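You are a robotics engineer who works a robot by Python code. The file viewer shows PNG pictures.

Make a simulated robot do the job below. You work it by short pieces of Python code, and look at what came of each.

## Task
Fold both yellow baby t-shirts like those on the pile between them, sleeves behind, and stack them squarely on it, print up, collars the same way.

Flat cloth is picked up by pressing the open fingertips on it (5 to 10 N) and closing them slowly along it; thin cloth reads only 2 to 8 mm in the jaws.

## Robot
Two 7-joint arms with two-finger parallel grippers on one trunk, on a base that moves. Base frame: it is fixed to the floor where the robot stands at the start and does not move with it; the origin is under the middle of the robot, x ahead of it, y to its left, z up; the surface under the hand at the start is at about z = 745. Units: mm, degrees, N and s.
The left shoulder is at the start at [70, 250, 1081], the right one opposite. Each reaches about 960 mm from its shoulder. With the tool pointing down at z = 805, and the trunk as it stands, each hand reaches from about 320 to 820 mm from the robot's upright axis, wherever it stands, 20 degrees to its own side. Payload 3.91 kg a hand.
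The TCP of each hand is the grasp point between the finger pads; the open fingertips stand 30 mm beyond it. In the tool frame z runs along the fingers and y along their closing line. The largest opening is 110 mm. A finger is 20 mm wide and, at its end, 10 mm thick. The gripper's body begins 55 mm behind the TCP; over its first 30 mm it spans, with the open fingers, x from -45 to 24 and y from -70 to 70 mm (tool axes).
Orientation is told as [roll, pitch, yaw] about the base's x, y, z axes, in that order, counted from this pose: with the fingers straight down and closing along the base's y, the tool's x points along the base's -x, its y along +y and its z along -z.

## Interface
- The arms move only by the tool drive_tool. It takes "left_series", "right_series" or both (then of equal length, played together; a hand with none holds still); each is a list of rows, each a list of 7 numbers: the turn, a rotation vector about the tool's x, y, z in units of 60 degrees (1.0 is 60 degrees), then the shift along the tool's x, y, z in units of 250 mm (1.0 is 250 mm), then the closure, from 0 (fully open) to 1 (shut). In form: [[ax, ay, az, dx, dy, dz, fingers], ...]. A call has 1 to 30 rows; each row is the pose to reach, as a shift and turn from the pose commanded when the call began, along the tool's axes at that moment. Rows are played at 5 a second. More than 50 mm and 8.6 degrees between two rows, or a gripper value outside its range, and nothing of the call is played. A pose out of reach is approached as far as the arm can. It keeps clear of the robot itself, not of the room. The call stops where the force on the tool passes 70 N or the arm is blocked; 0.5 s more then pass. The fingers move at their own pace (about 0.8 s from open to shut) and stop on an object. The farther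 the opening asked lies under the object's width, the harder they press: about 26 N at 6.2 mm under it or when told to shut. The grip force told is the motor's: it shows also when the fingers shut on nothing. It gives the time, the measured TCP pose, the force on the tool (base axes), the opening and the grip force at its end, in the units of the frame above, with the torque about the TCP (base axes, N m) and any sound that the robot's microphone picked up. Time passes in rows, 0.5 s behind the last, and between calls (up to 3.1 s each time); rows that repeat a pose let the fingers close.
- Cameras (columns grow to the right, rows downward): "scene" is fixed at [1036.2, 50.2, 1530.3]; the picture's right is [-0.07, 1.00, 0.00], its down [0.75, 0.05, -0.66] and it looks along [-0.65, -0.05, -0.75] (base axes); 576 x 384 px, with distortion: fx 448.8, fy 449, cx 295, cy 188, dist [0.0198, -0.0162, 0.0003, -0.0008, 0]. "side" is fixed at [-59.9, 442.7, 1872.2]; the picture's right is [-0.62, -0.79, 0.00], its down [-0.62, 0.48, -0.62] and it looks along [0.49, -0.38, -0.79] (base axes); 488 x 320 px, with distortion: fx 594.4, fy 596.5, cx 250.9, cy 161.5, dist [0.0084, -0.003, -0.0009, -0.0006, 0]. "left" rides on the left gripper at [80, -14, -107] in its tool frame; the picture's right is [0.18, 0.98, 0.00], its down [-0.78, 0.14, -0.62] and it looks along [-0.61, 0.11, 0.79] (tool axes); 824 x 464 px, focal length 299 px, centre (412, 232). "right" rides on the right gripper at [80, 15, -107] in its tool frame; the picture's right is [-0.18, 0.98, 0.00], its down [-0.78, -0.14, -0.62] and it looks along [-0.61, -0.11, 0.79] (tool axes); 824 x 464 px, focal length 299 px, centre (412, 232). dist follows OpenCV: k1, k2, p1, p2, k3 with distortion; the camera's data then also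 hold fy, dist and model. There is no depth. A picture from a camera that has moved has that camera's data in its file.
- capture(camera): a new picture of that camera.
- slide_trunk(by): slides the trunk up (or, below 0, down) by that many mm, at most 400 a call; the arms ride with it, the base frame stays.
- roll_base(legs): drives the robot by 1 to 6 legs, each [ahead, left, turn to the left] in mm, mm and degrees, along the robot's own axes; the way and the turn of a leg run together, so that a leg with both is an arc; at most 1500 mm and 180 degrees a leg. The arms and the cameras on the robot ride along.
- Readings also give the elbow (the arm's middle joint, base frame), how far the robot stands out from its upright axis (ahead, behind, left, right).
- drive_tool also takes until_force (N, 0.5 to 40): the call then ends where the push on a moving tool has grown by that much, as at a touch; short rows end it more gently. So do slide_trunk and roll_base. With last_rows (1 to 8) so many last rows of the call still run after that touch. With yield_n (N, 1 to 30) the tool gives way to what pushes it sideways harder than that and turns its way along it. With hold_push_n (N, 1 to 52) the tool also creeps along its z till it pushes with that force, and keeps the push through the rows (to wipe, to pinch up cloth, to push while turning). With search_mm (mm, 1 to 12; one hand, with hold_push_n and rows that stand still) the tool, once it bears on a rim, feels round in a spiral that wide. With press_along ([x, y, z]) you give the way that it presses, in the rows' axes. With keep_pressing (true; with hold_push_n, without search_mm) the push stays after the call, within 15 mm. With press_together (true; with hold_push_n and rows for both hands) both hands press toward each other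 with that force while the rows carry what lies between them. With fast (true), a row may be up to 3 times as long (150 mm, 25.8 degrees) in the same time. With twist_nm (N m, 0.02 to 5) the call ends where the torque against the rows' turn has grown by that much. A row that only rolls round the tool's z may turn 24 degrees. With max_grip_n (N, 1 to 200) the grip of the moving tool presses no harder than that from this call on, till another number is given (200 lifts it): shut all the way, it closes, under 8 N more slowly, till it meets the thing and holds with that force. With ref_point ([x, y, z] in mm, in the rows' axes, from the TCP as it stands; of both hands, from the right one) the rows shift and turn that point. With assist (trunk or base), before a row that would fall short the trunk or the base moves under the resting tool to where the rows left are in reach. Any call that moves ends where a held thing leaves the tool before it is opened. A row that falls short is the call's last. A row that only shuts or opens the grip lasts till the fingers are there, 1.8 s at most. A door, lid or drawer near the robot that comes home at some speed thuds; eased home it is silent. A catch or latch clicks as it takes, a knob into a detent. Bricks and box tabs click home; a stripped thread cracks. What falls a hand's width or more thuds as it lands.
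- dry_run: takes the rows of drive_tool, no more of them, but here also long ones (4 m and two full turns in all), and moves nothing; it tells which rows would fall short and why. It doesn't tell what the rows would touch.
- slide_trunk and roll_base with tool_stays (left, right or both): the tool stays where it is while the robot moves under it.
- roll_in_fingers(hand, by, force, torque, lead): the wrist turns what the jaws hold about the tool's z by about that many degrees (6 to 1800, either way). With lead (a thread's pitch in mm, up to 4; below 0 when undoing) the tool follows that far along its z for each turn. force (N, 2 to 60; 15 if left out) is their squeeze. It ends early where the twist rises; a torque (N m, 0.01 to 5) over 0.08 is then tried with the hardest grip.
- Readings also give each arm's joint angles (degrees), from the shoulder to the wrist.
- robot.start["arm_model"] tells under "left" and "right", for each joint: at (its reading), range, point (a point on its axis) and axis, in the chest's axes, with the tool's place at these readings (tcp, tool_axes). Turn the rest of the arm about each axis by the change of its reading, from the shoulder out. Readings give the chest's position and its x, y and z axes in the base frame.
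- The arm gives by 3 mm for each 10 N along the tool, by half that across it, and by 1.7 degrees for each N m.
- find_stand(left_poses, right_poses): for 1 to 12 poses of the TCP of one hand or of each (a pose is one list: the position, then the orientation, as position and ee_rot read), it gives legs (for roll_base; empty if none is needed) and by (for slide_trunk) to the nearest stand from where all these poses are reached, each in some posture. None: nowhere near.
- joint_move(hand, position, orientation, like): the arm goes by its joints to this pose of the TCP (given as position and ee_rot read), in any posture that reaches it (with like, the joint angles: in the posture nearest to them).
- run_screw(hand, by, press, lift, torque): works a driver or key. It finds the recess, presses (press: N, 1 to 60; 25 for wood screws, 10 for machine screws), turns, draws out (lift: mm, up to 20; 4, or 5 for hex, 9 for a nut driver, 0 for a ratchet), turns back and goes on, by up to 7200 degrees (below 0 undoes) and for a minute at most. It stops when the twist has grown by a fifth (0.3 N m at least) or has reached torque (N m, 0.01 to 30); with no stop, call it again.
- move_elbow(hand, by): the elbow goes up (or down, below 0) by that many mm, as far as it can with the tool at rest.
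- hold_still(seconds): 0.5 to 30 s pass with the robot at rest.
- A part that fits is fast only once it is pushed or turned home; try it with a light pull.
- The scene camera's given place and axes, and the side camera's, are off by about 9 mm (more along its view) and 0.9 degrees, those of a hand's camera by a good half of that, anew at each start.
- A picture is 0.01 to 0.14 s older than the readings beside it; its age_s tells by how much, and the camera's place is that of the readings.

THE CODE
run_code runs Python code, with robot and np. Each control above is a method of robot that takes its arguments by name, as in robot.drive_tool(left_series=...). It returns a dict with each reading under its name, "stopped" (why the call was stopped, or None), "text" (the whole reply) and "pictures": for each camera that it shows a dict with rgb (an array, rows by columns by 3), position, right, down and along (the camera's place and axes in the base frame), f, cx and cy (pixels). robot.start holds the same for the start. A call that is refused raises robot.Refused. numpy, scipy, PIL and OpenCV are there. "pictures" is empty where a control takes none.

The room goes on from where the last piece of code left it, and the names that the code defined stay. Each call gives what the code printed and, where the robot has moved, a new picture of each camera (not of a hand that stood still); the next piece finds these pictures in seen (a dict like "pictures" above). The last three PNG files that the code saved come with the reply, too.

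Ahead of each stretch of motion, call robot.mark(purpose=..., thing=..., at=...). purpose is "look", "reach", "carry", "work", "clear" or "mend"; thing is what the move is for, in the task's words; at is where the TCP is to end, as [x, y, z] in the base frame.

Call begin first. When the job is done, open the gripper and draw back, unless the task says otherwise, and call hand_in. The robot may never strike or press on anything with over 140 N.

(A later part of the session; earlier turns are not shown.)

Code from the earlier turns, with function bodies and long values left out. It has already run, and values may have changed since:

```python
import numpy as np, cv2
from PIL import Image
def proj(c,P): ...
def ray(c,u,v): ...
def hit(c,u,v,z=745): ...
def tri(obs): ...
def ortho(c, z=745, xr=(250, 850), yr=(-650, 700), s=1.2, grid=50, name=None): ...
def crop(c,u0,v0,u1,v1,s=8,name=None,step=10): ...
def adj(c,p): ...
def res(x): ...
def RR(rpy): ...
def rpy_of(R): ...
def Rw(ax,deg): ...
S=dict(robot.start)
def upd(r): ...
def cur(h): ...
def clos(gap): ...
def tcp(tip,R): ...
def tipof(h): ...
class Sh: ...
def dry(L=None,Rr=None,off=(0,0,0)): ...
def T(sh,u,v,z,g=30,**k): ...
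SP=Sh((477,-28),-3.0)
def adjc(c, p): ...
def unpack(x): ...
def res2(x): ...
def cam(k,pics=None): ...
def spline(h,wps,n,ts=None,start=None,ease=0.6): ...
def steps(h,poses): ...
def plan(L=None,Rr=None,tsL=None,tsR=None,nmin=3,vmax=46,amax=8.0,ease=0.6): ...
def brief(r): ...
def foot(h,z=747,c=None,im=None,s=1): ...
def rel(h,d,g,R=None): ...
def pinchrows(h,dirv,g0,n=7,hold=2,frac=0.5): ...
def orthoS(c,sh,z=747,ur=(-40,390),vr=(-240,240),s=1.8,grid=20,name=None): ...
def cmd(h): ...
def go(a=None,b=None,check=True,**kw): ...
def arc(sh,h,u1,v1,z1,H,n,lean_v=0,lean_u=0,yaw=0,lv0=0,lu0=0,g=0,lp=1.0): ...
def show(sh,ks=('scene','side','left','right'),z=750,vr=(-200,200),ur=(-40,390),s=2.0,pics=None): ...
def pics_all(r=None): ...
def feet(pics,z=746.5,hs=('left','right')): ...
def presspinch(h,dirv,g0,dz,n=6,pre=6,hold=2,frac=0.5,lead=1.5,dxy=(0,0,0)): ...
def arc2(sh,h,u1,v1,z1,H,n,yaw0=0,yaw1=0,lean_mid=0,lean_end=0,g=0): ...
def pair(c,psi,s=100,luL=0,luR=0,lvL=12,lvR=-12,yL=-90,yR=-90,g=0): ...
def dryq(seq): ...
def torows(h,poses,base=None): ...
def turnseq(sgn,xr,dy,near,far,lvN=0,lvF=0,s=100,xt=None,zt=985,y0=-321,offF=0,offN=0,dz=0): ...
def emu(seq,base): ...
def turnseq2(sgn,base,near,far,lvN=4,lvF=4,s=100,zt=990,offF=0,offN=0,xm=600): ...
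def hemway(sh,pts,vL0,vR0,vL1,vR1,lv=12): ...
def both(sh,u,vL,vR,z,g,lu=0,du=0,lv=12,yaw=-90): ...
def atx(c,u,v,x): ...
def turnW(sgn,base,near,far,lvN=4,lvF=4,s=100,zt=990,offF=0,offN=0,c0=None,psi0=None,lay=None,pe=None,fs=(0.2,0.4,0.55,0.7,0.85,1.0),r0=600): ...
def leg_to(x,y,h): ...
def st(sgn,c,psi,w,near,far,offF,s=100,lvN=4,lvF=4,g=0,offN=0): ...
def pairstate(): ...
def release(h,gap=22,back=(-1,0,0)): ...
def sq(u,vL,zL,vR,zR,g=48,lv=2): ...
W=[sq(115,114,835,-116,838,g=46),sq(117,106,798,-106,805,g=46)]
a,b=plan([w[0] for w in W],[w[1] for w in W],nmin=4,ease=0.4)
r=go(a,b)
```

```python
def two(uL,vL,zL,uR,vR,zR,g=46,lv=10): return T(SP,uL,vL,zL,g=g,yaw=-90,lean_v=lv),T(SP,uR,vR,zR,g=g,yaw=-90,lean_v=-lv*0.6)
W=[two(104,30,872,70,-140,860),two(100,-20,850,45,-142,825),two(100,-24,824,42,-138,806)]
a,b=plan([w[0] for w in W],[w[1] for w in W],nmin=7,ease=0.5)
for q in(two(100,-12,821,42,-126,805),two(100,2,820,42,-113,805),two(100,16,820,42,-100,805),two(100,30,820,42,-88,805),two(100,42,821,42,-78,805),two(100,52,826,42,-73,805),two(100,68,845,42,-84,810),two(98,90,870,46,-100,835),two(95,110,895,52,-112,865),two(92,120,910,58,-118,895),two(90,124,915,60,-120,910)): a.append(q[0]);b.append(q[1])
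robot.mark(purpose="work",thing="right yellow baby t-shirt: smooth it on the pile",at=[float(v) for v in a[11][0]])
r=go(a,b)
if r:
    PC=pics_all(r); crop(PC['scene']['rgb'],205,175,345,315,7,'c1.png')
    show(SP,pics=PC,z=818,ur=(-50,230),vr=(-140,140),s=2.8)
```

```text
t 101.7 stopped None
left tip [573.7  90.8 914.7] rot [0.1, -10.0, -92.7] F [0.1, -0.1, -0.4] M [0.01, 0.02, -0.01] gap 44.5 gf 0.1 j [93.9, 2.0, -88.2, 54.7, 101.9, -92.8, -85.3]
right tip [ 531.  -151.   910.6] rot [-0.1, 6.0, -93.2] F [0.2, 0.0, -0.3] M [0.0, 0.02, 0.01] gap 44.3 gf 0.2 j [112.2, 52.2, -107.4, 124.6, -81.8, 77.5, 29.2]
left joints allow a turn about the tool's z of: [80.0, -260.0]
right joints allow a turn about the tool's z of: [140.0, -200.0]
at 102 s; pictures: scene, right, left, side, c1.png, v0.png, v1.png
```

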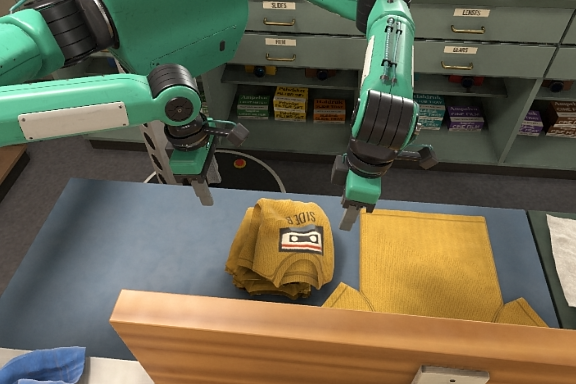

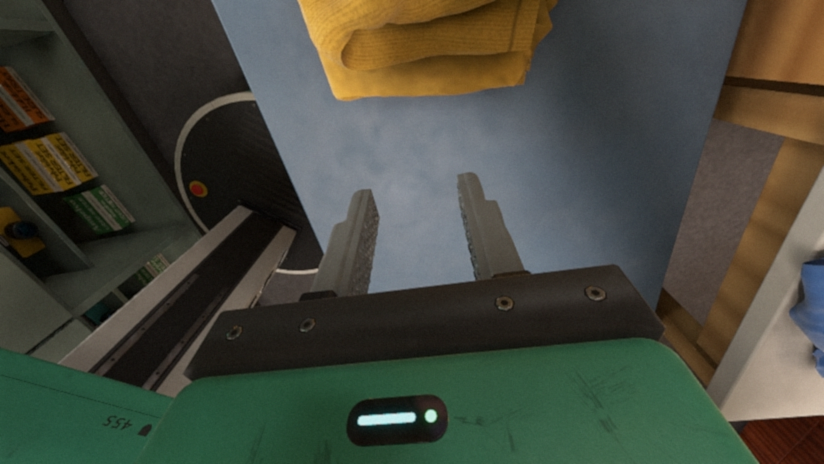

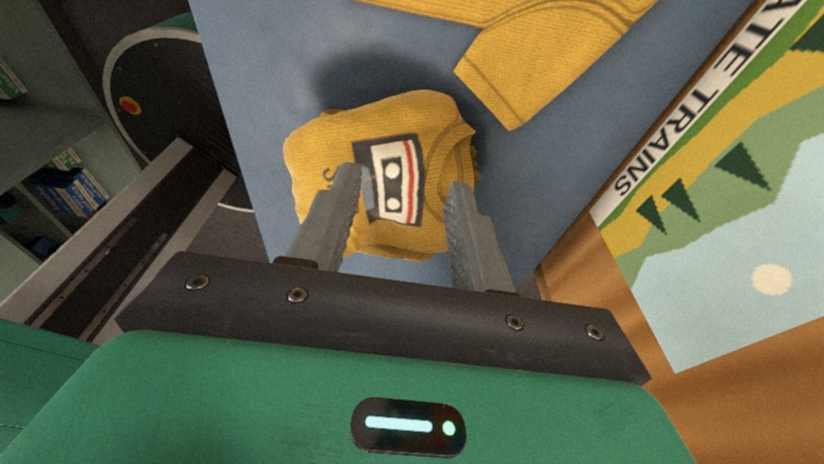

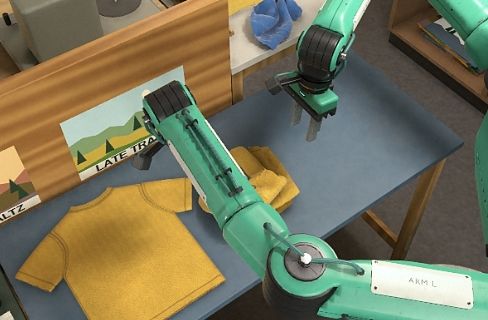

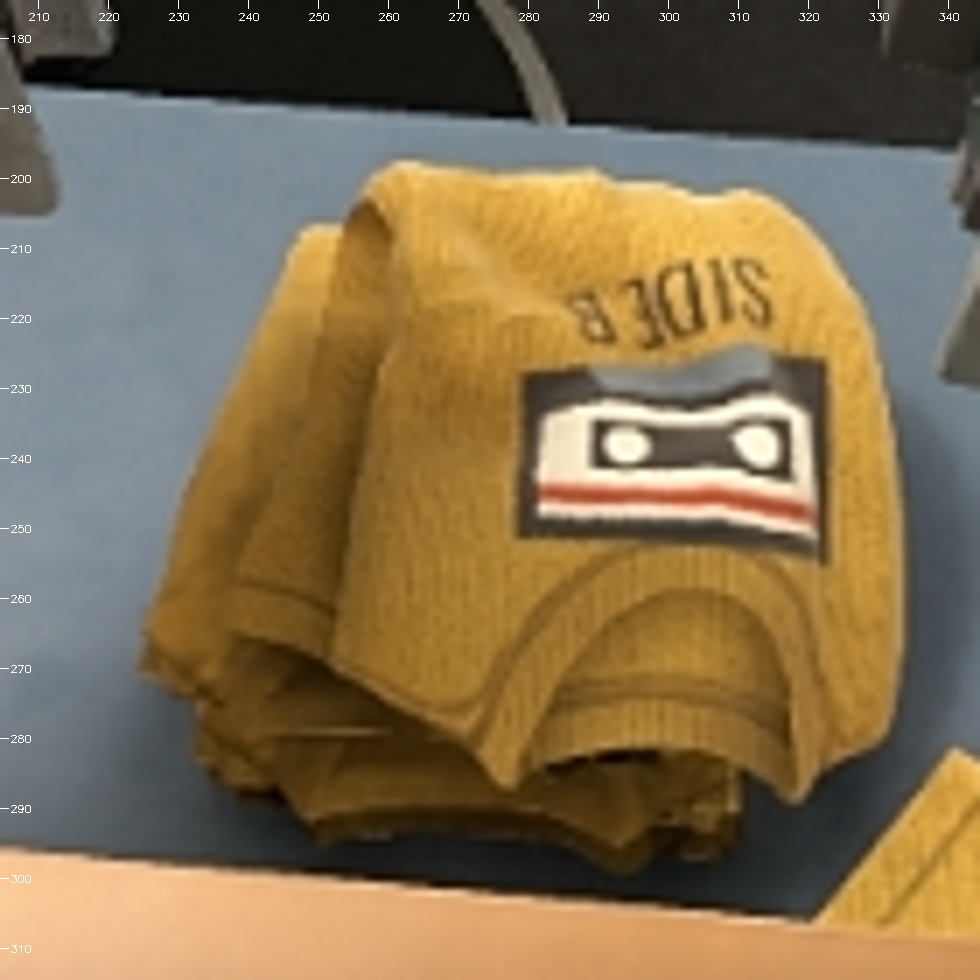

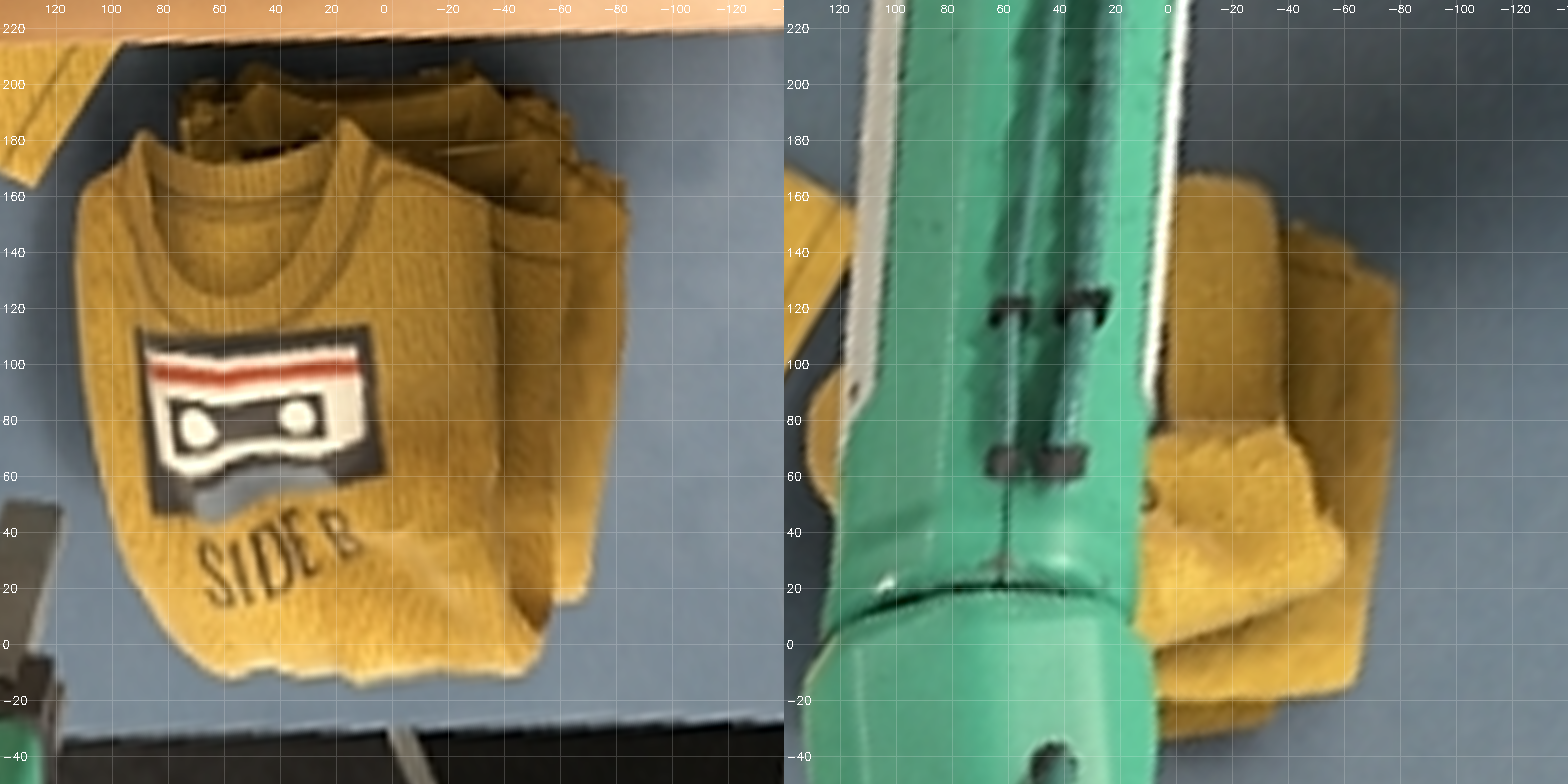

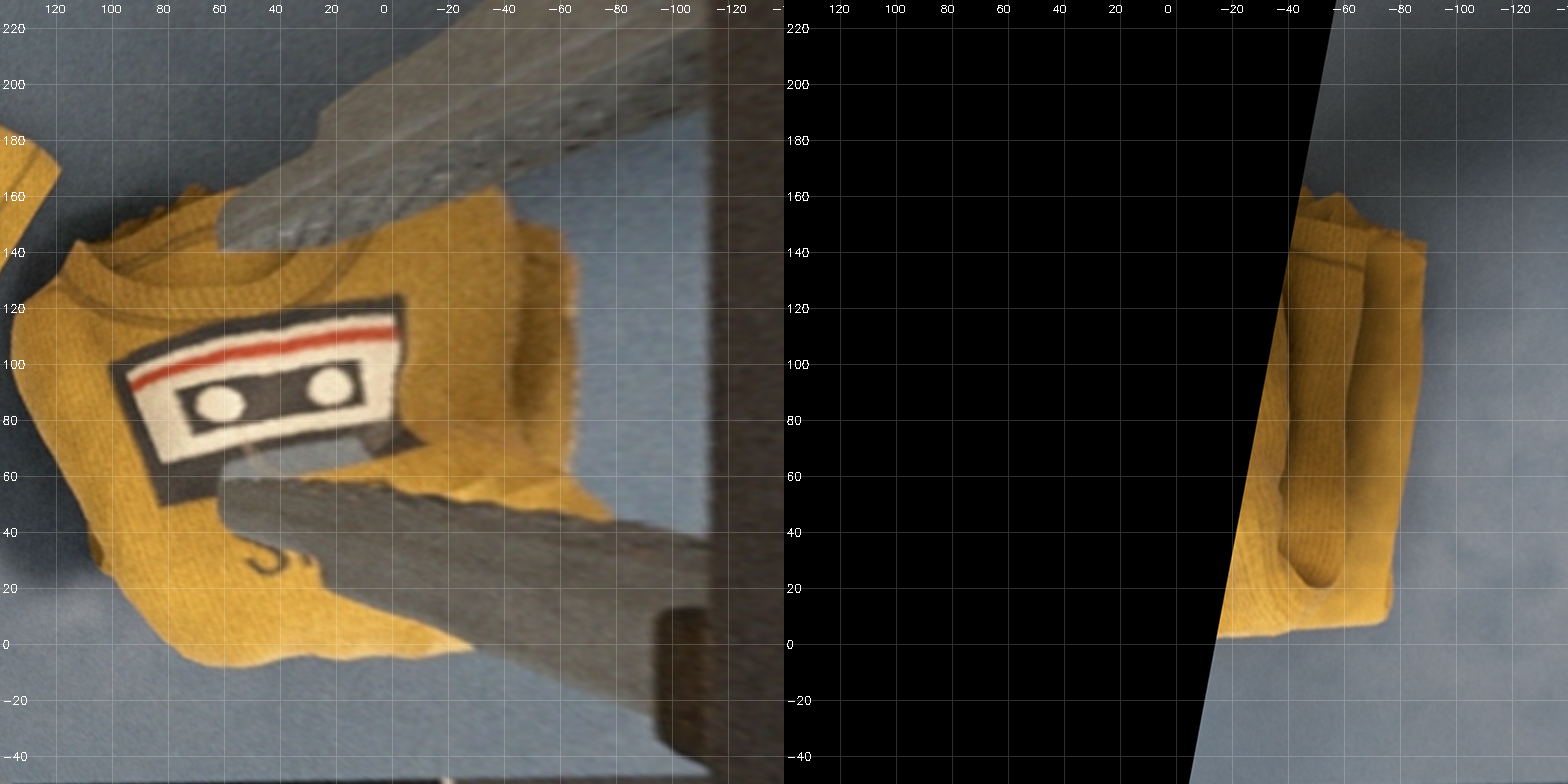

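```python
def one(u,v,z,g=46,lv=4): return T(SP,u,v,z,g=g,yaw=-90,lean_v=lv)
a,_=plan([one(100,80,870,lv=7),one(104,58,838),one(104,56,819)],None,nmin=6,ease=0.5)
a+=[one(104,v,818.5) for v in (50,40,30,20,12,8)]
robot.mark(purpose="mend",thing="right yellow baby t-shirt: draw its top half back",at=[float(v) for v in a[-1][0]])
r=go(a,None)
if r:
    PC=pics_all(r); crop(PC['scene']['rgb'],205,175,345,315,7,'c1.png')
    show(SP,pics=PC,z=818,ur=(-50,230),vr=(-140,140),s=2.8)
```

```text
t 104.6 stopped None
left tip [580.7 -25.7 818.8] rot [-0.2, -3.6, -93.1] F [0.3, 0.4, -0.1] M [0.01, 0.06, -0.02] gap 44.5 gf 0.2 j [89.3, -4.6, -95.6, 65.3, 95.0, -83.4, -69.5]
right tip [ 531.  -151.   910.6] rot [0.0, 6.0, -93.1] F [0.0, 0.0, -0.2] M [0.01, 0.0, 0.02] gap 44.3 gf 0.0 j [112.6, 52.0, -107.9, 124.6, -81.7, 77.2, 29.2]
left joints allow a turn about the tool's z of: [100.0, -240.0]
at 106 s; pictures: scene, left, side, c1.png, v0.png, v1.png
```

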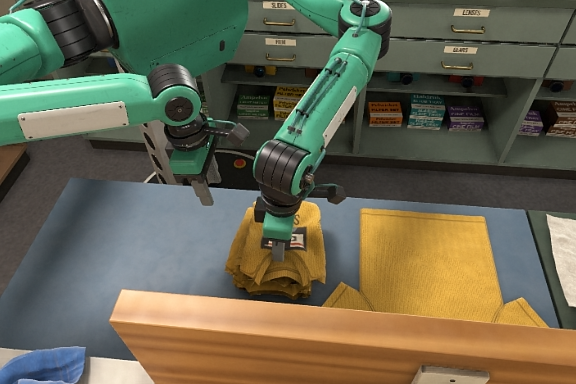

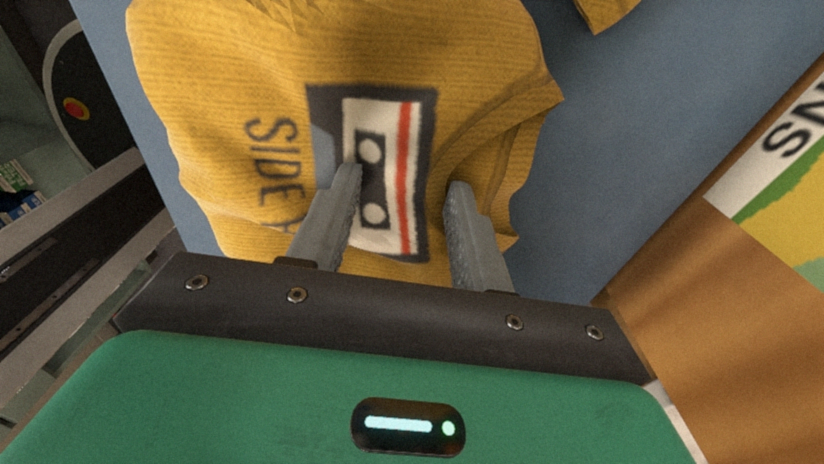

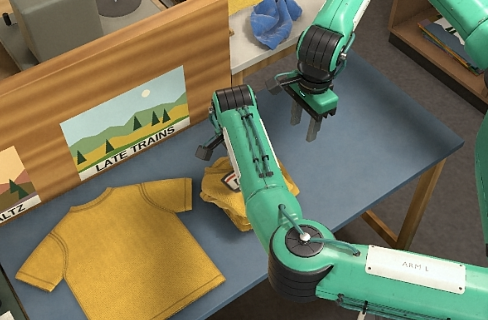

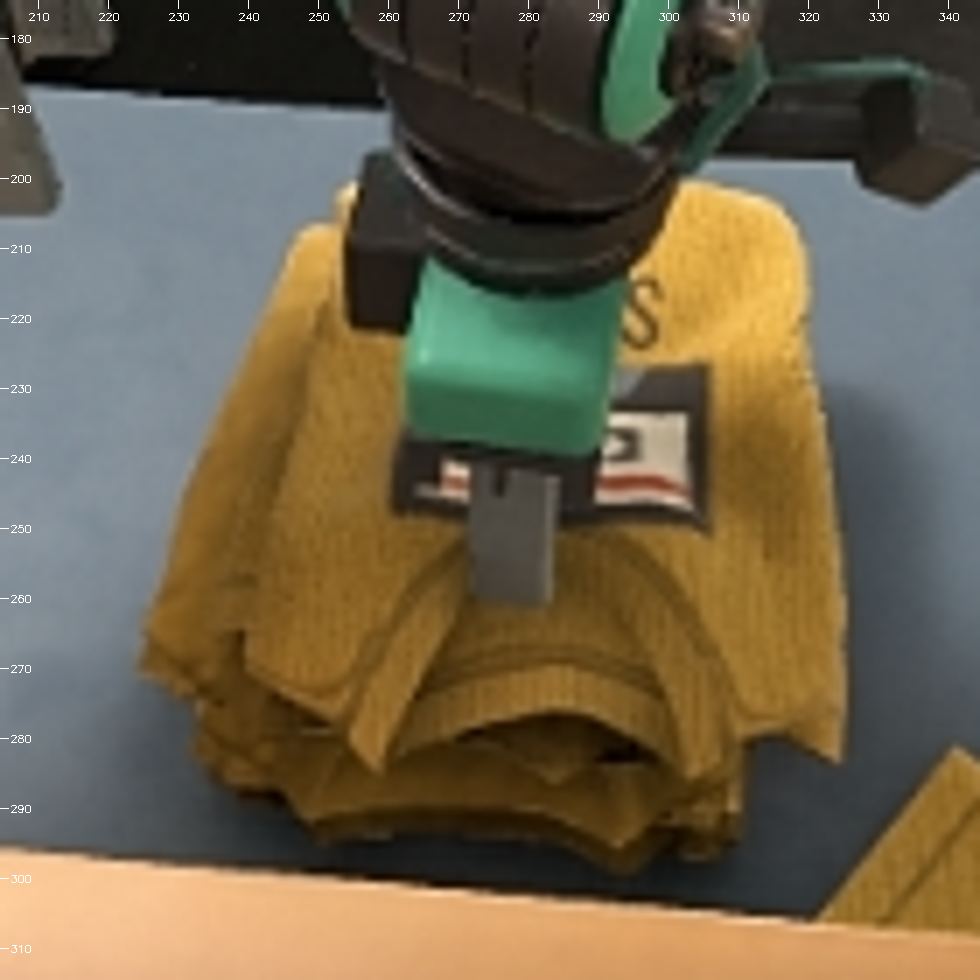

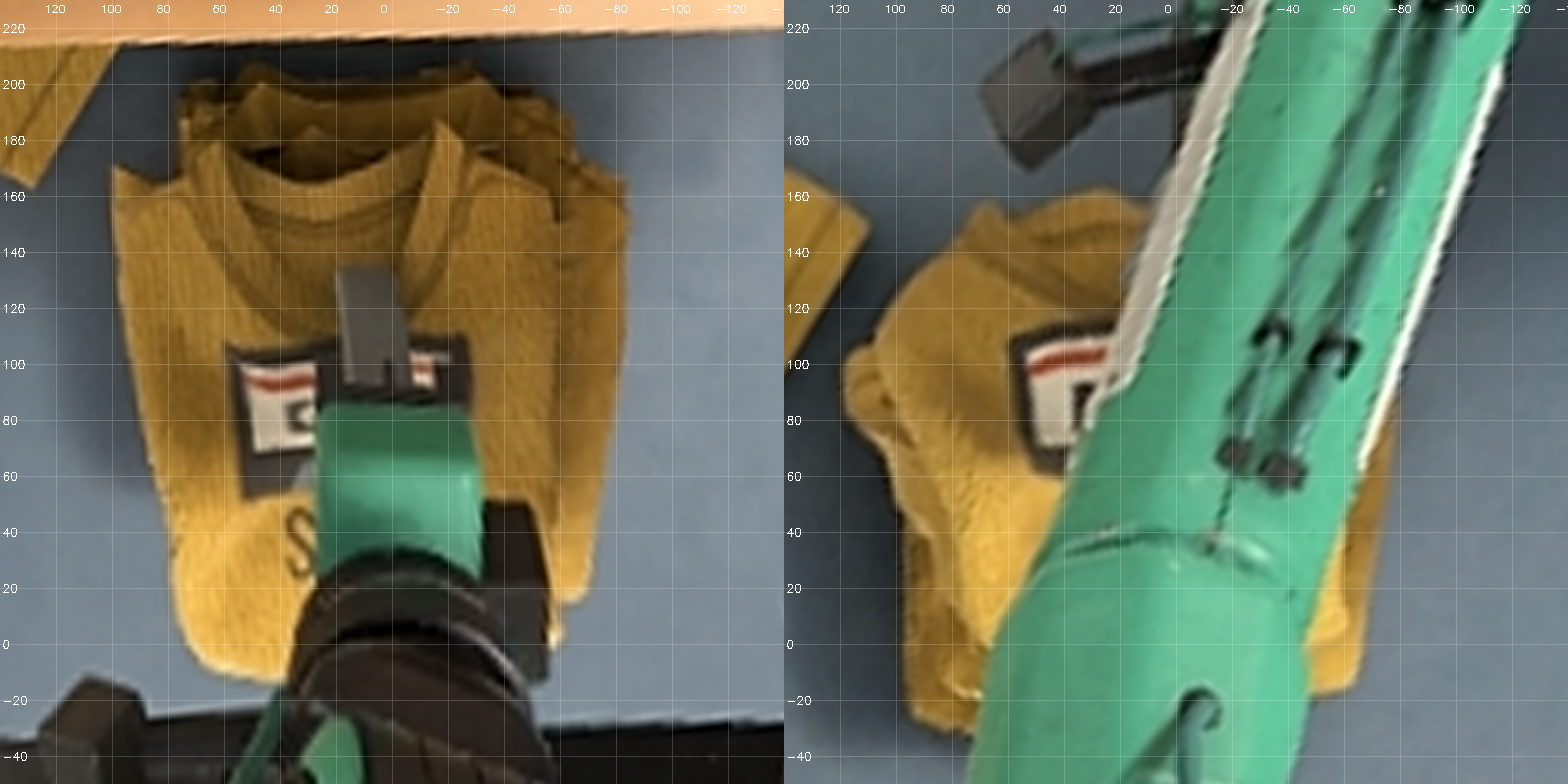

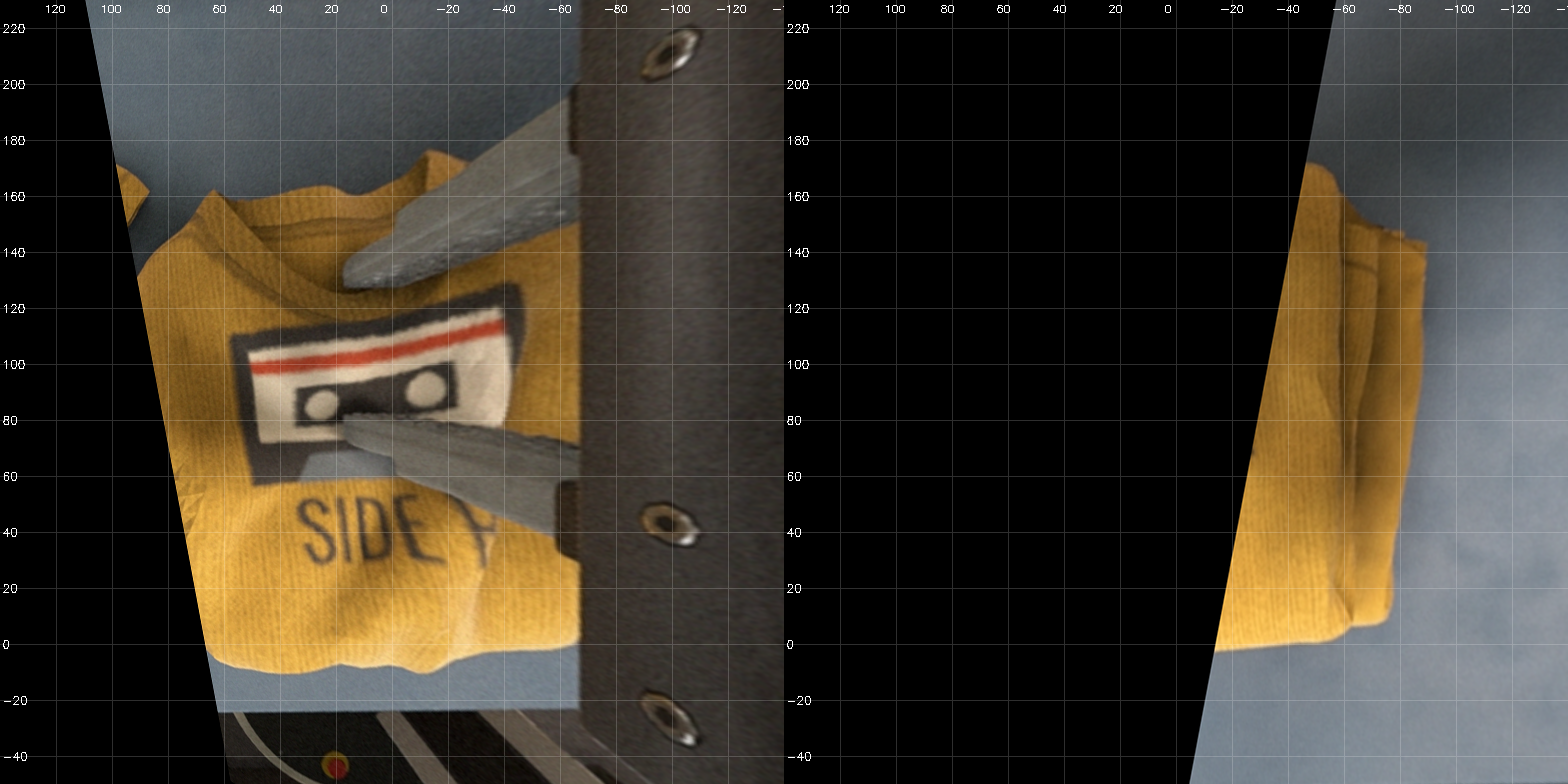

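```python
La=[T(SP,100,10,845,g=44,yaw=-90,lean_v=6),T(SP,40,45,868,g=40,yaw=-90,lean_v=12),T(SP,2,56,858,g=38,yaw=-90,lean_v=13),T(SP,1,56,842,g=38,yaw=-90,lean_v=13)]
Ra=[T(SP,45,-112,900,g=42,yaw=-90,lean_v=-8),T(SP,20,-85,880,g=40,yaw=-90,lean_v=-12),T(SP,6,-44,858,g=38,yaw=-90,lean_v=-13),T(SP,5,-40,842,g=38,yaw=-90,lean_v=-13)]
ts=[0.2,0.55,0.85,1]
a,b=plan(La,Ra,tsL=ts,tsR=ts,nmin=8,ease=0.5)
robot.mark(purpose="mend",thing="right yellow baby t-shirt: take it off the pile to refold",at=[float(v) for v in b[-1][0]])
r=go(a,b)
if r:
    PC=pics_all(r); feet(PC,z=812)
    show(SP,pics=PC,z=815,ur=(-70,210),vr=(-140,140),s=2.8)
```

```text
t 107.6 stopped None
left tip [480.4  28.5 841.2] rot [0.2, -13.3, -93.2] F [0.4, -0.4, -0.1] M [0.05, 0.06, -0.02] gap 38.5 gf 0.0 j [88.3, 14.8, -91.1, 84.5, 100.7, -83.4, -70.2]
right tip [479.9 -68.4 842.2] rot [-0.2, 12.8, -93.1] F [0.0, 0.1, -0.2] M [-0.01, 0.0, 0.02] gap 38.4 gf 0.1 j [104.1, 39.3, -110.0, 121.8, -95.3, 65.2, 42.1]
left joints allow a turn about the tool's z of: [100.0, -270.0]
right joints allow a turn about the tool's z of: [130.0, -210.0]
at 108 s; pictures: scene, right, left, side, c1.png, v0.png, v1.png
```

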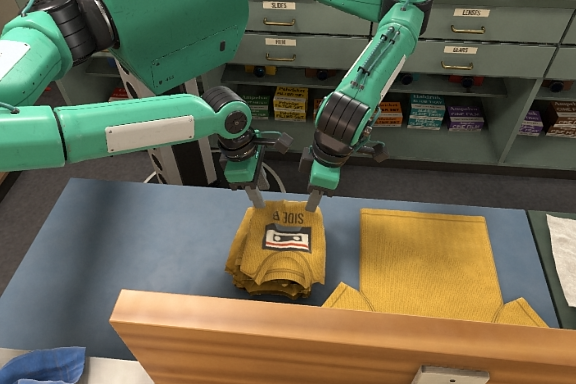

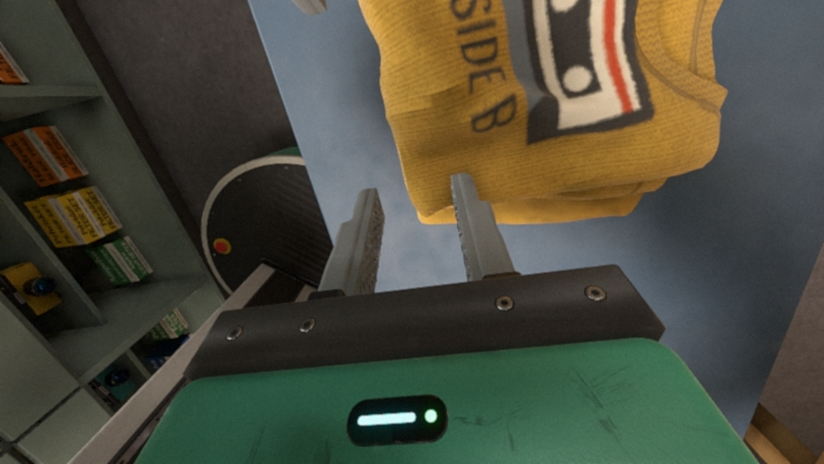

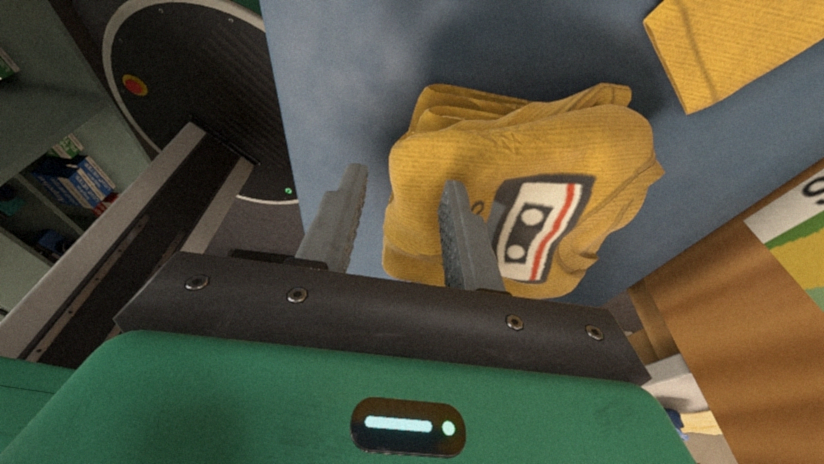

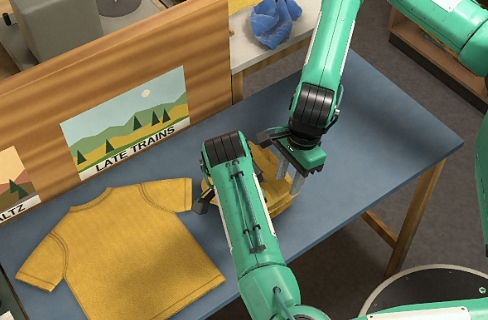

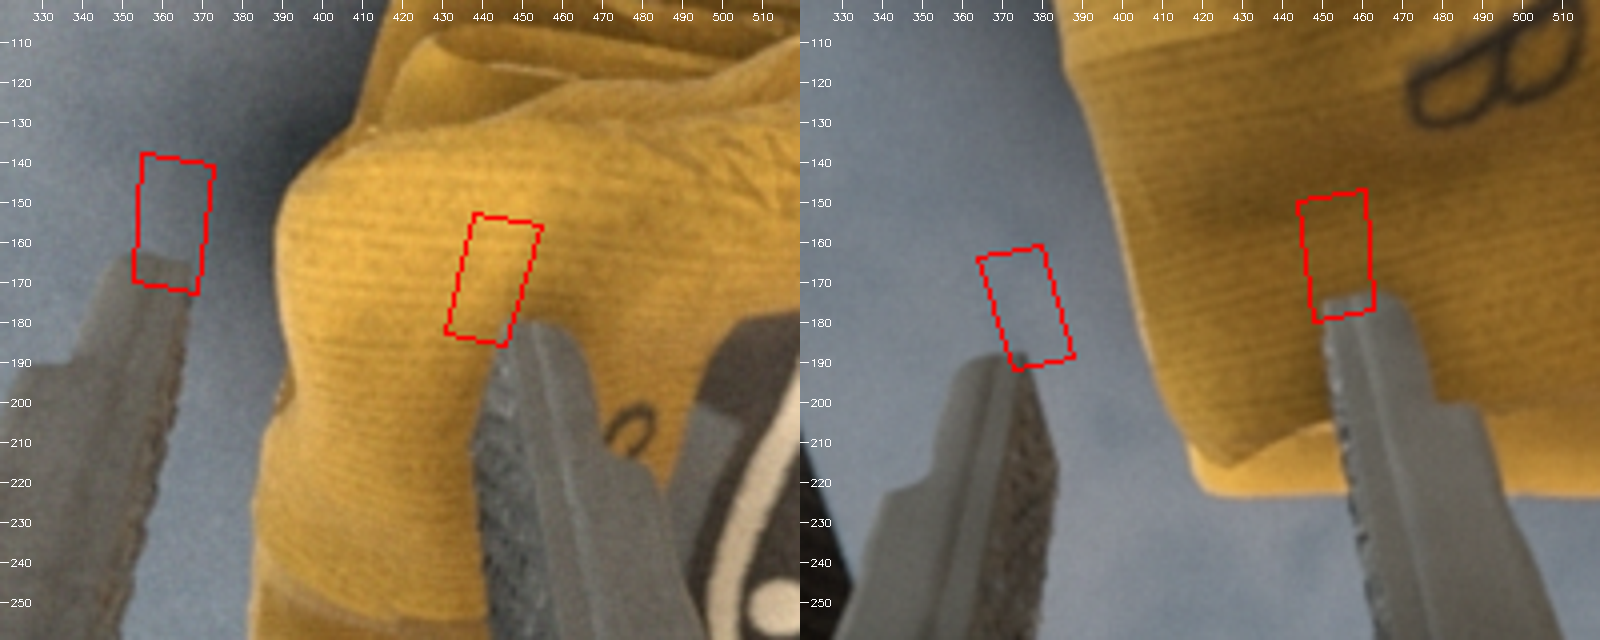

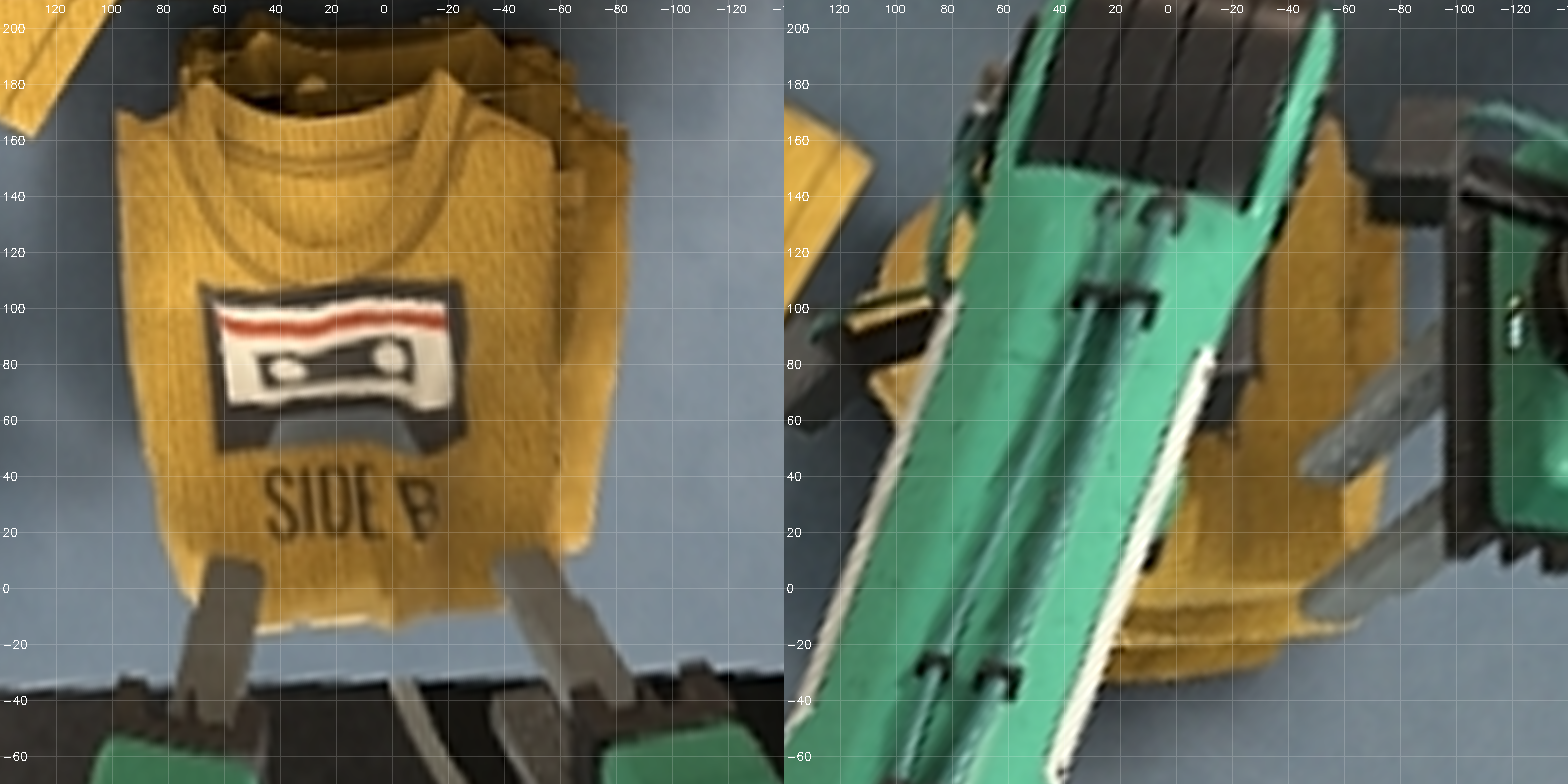

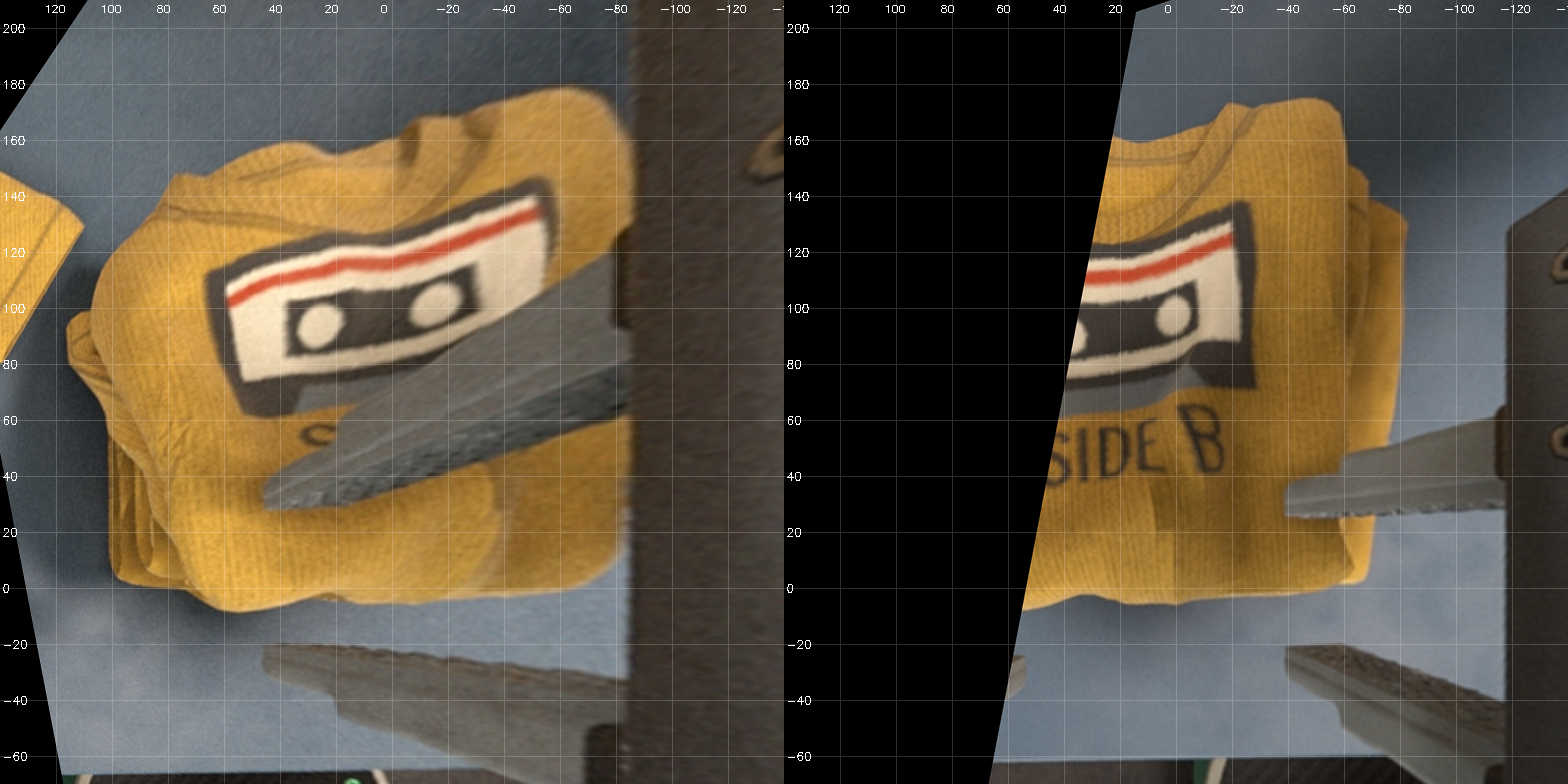

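```python
a=presspinch('left',SP.u,38,32,n=7,pre=7,dxy=SP.u*3-SP.v*2,frac=0.45,lead=1);b=presspinch('right',SP.u,38,33,n=7,pre=7,dxy=SP.u*2-SP.v*2,frac=0.45,lead=1)
robot.mark(purpose="mend",thing="right yellow baby t-shirt: pinch the folded edge",at=[498,-75,835])
r=go(a,b,check=False,hold_push_n=5)
PC=pics_all(r)
Image.fromarray(np.hstack([crop(PC['left']['rgb'],300,90,520,280,4),crop(PC['right']['rgb'],310,60,530,250,4)])).save('c1.png')
print(SP.inv(tipof('left')),SP.inv(tipof('right')))
```

```text
t 115.7 stopped None
left tip [498.4  25.7 811.4] rot [0.1, -13.1, -92.8] F [-1.9, 1.3, 4.9] M [-0.01, 0.11, -0.01] gap 6.8 gf 11.4 j [85.6, 11.9, -91.6, 80.0, 98.4, -82.4, -71.6]
right tip [496.1 -71.4 812. ] rot [0.1, 13.2, -92.8] F [-2.1, -0.1, 4.9] M [0.01, 0.03, 0.05] gap 7.5 gf 12.9 j [100.7, 40.8, -111.5, 120.5, -99.3, 63.2, 40.3]
left joints allow a turn about the tool's z of: [100.0, -250.0]
right joints allow a turn about the tool's z of: [130.0, -210.0]
[ 18.58002987  54.75347243 811.38076549] [ 21.33008407 -42.30186356 811.9926774 ]
at 116 s; pictures: scene, right, left, side, c1.png
```

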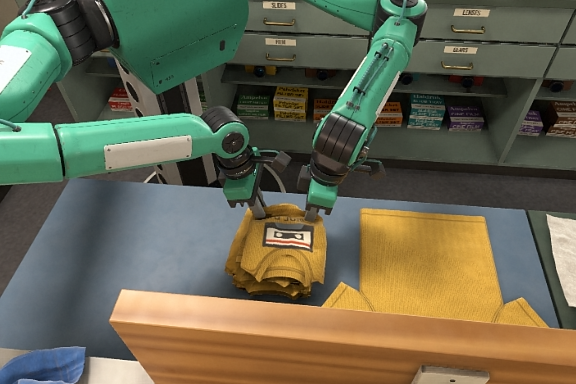

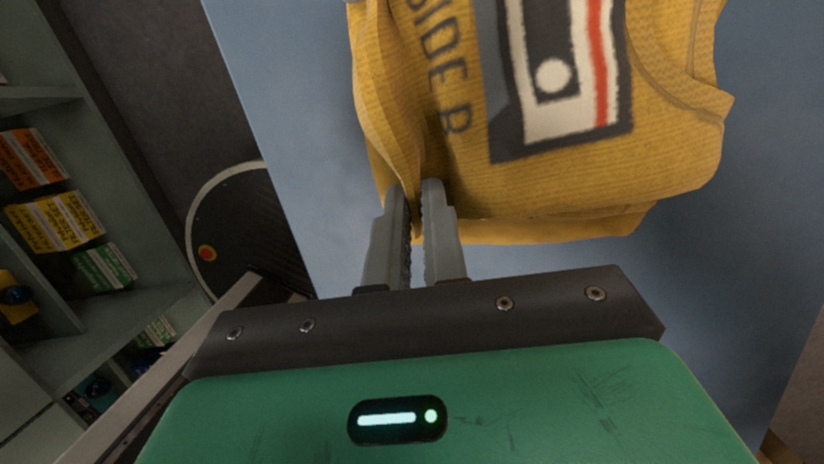

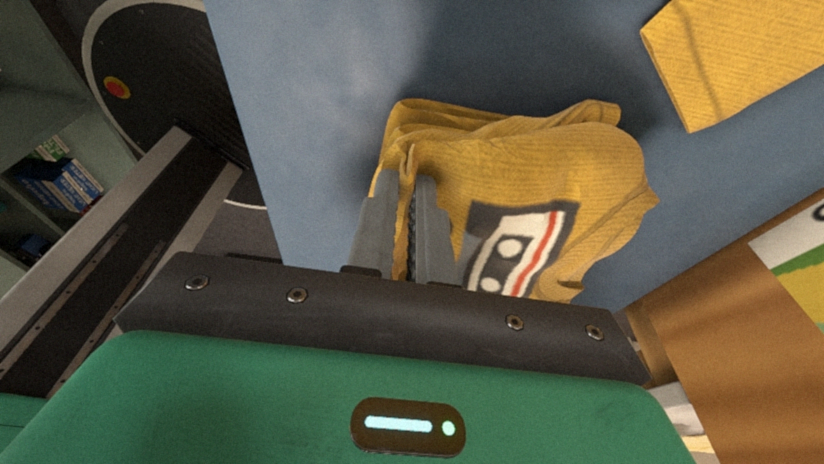

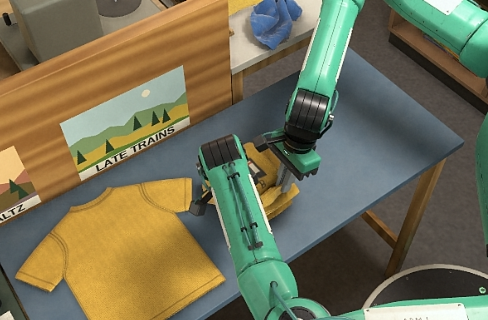

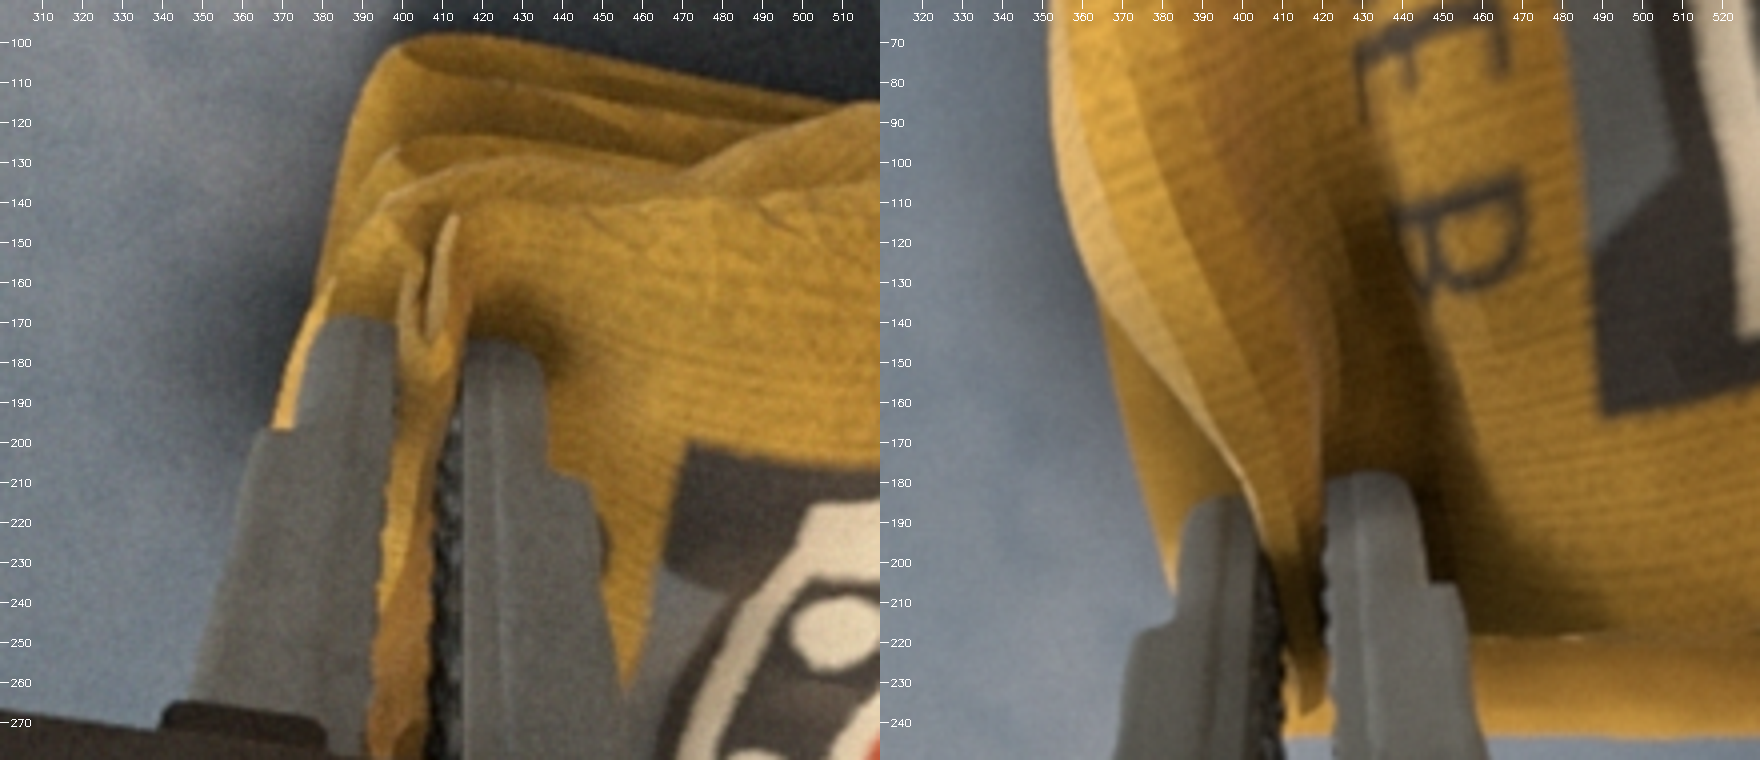

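```python
S['left_finger_gap']=0;S['right_finger_gap']=0
c0,psi0,s0=pairstate(); print(c0,psi0,s0)
W=[pair((515,-24,850),psi0,s0,lvL=13,lvR=-13),pair((560,-26,930),psi0,s0+1,lvL=13,lvR=-13),pair((560,-30,990),psi0+4,s0+2,lvL=13,lvR=-13),pair((520,-45,1012),psi0+24,s0+2,lvL=13,lvR=-13)]
a,b=plan([w[0] for w in W],[w[1] for w in W],nmin=12,ease=0.7)
robot.mark(purpose="mend",thing="right yellow baby t-shirt: carry it back to the table",at=[float(v) for v in b[-1][0]])
r=go(a,b)
if r:
    lg=leg_to(30,-265,0)
    r=upd(robot.roll_base(legs=[lg])); brief(r); print(S['robot x, y, heading'],pairstate())
    PC=pics_all(r); show(SP,ks=('scene','side'),pics=PC,z=799,ur=(-50,230),vr=(-140,140),s=2.8)
```

```text
[497.25354269 -22.8270948  811.68672144] -1.3769635154383861 97.0962176326596
t 118.7 stopped None
left tip [5.0180e+02 7.0000e-01 1.0125e+03] rot [-0.3, -12.9, -67.8] F [0.4, -0.1, -0.7] M [0.0, 0.04, -0.04] gap 6.5 gf 11.7 j [101.5, 11.6, -83.6, 82.5, 108.7, -90.2, -40.5]
right tip [ 540.5  -89.7 1011. ] rot [-0.3, 12.8, -67.7] F [0.0, 0.3, -0.3] M [-0.02, 0.0, 0.0] gap 7.3 gf 12.0 j [114.1, 47.8, -97.0, 112.0, -70.3, 81.4, -2.7]
left joints allow a turn about the tool's z of: [130.0, -240.0]
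right joints allow a turn about the tool's z of: [190.0, -170.0]
t 121.4 stopped None
left tip [ 601.6 -344.1 1012.1] rot [-0.2, -13.2, -113.7] F [0.0, -0.5, -0.3] M [0.05, 0.02, 0.02] gap 6.5 gf 11.2 j [101.4, 11.8, -83.5, 82.7, 108.7, -90.0, -40.5]
right tip [ 563.3 -436.4 1010.6] rot [-0.4, 12.8, -113.6] F [0.2, 0.2, -0.3] M [-0.03, 0.02, 0.04] gap 7.2 gf 11.9 j [114.1, 47.9, -97.0, 112.0, -70.3, 81.4, -2.8]
[30.3, -266.3, -0.1] (array([ 582.40974561, -390.27818856, 1011.36952157]), np.float64(-22.527430908961662), np.float64(99.92978934330475))
at 122 s; pictures: scene, right, left, side, v0.png
```

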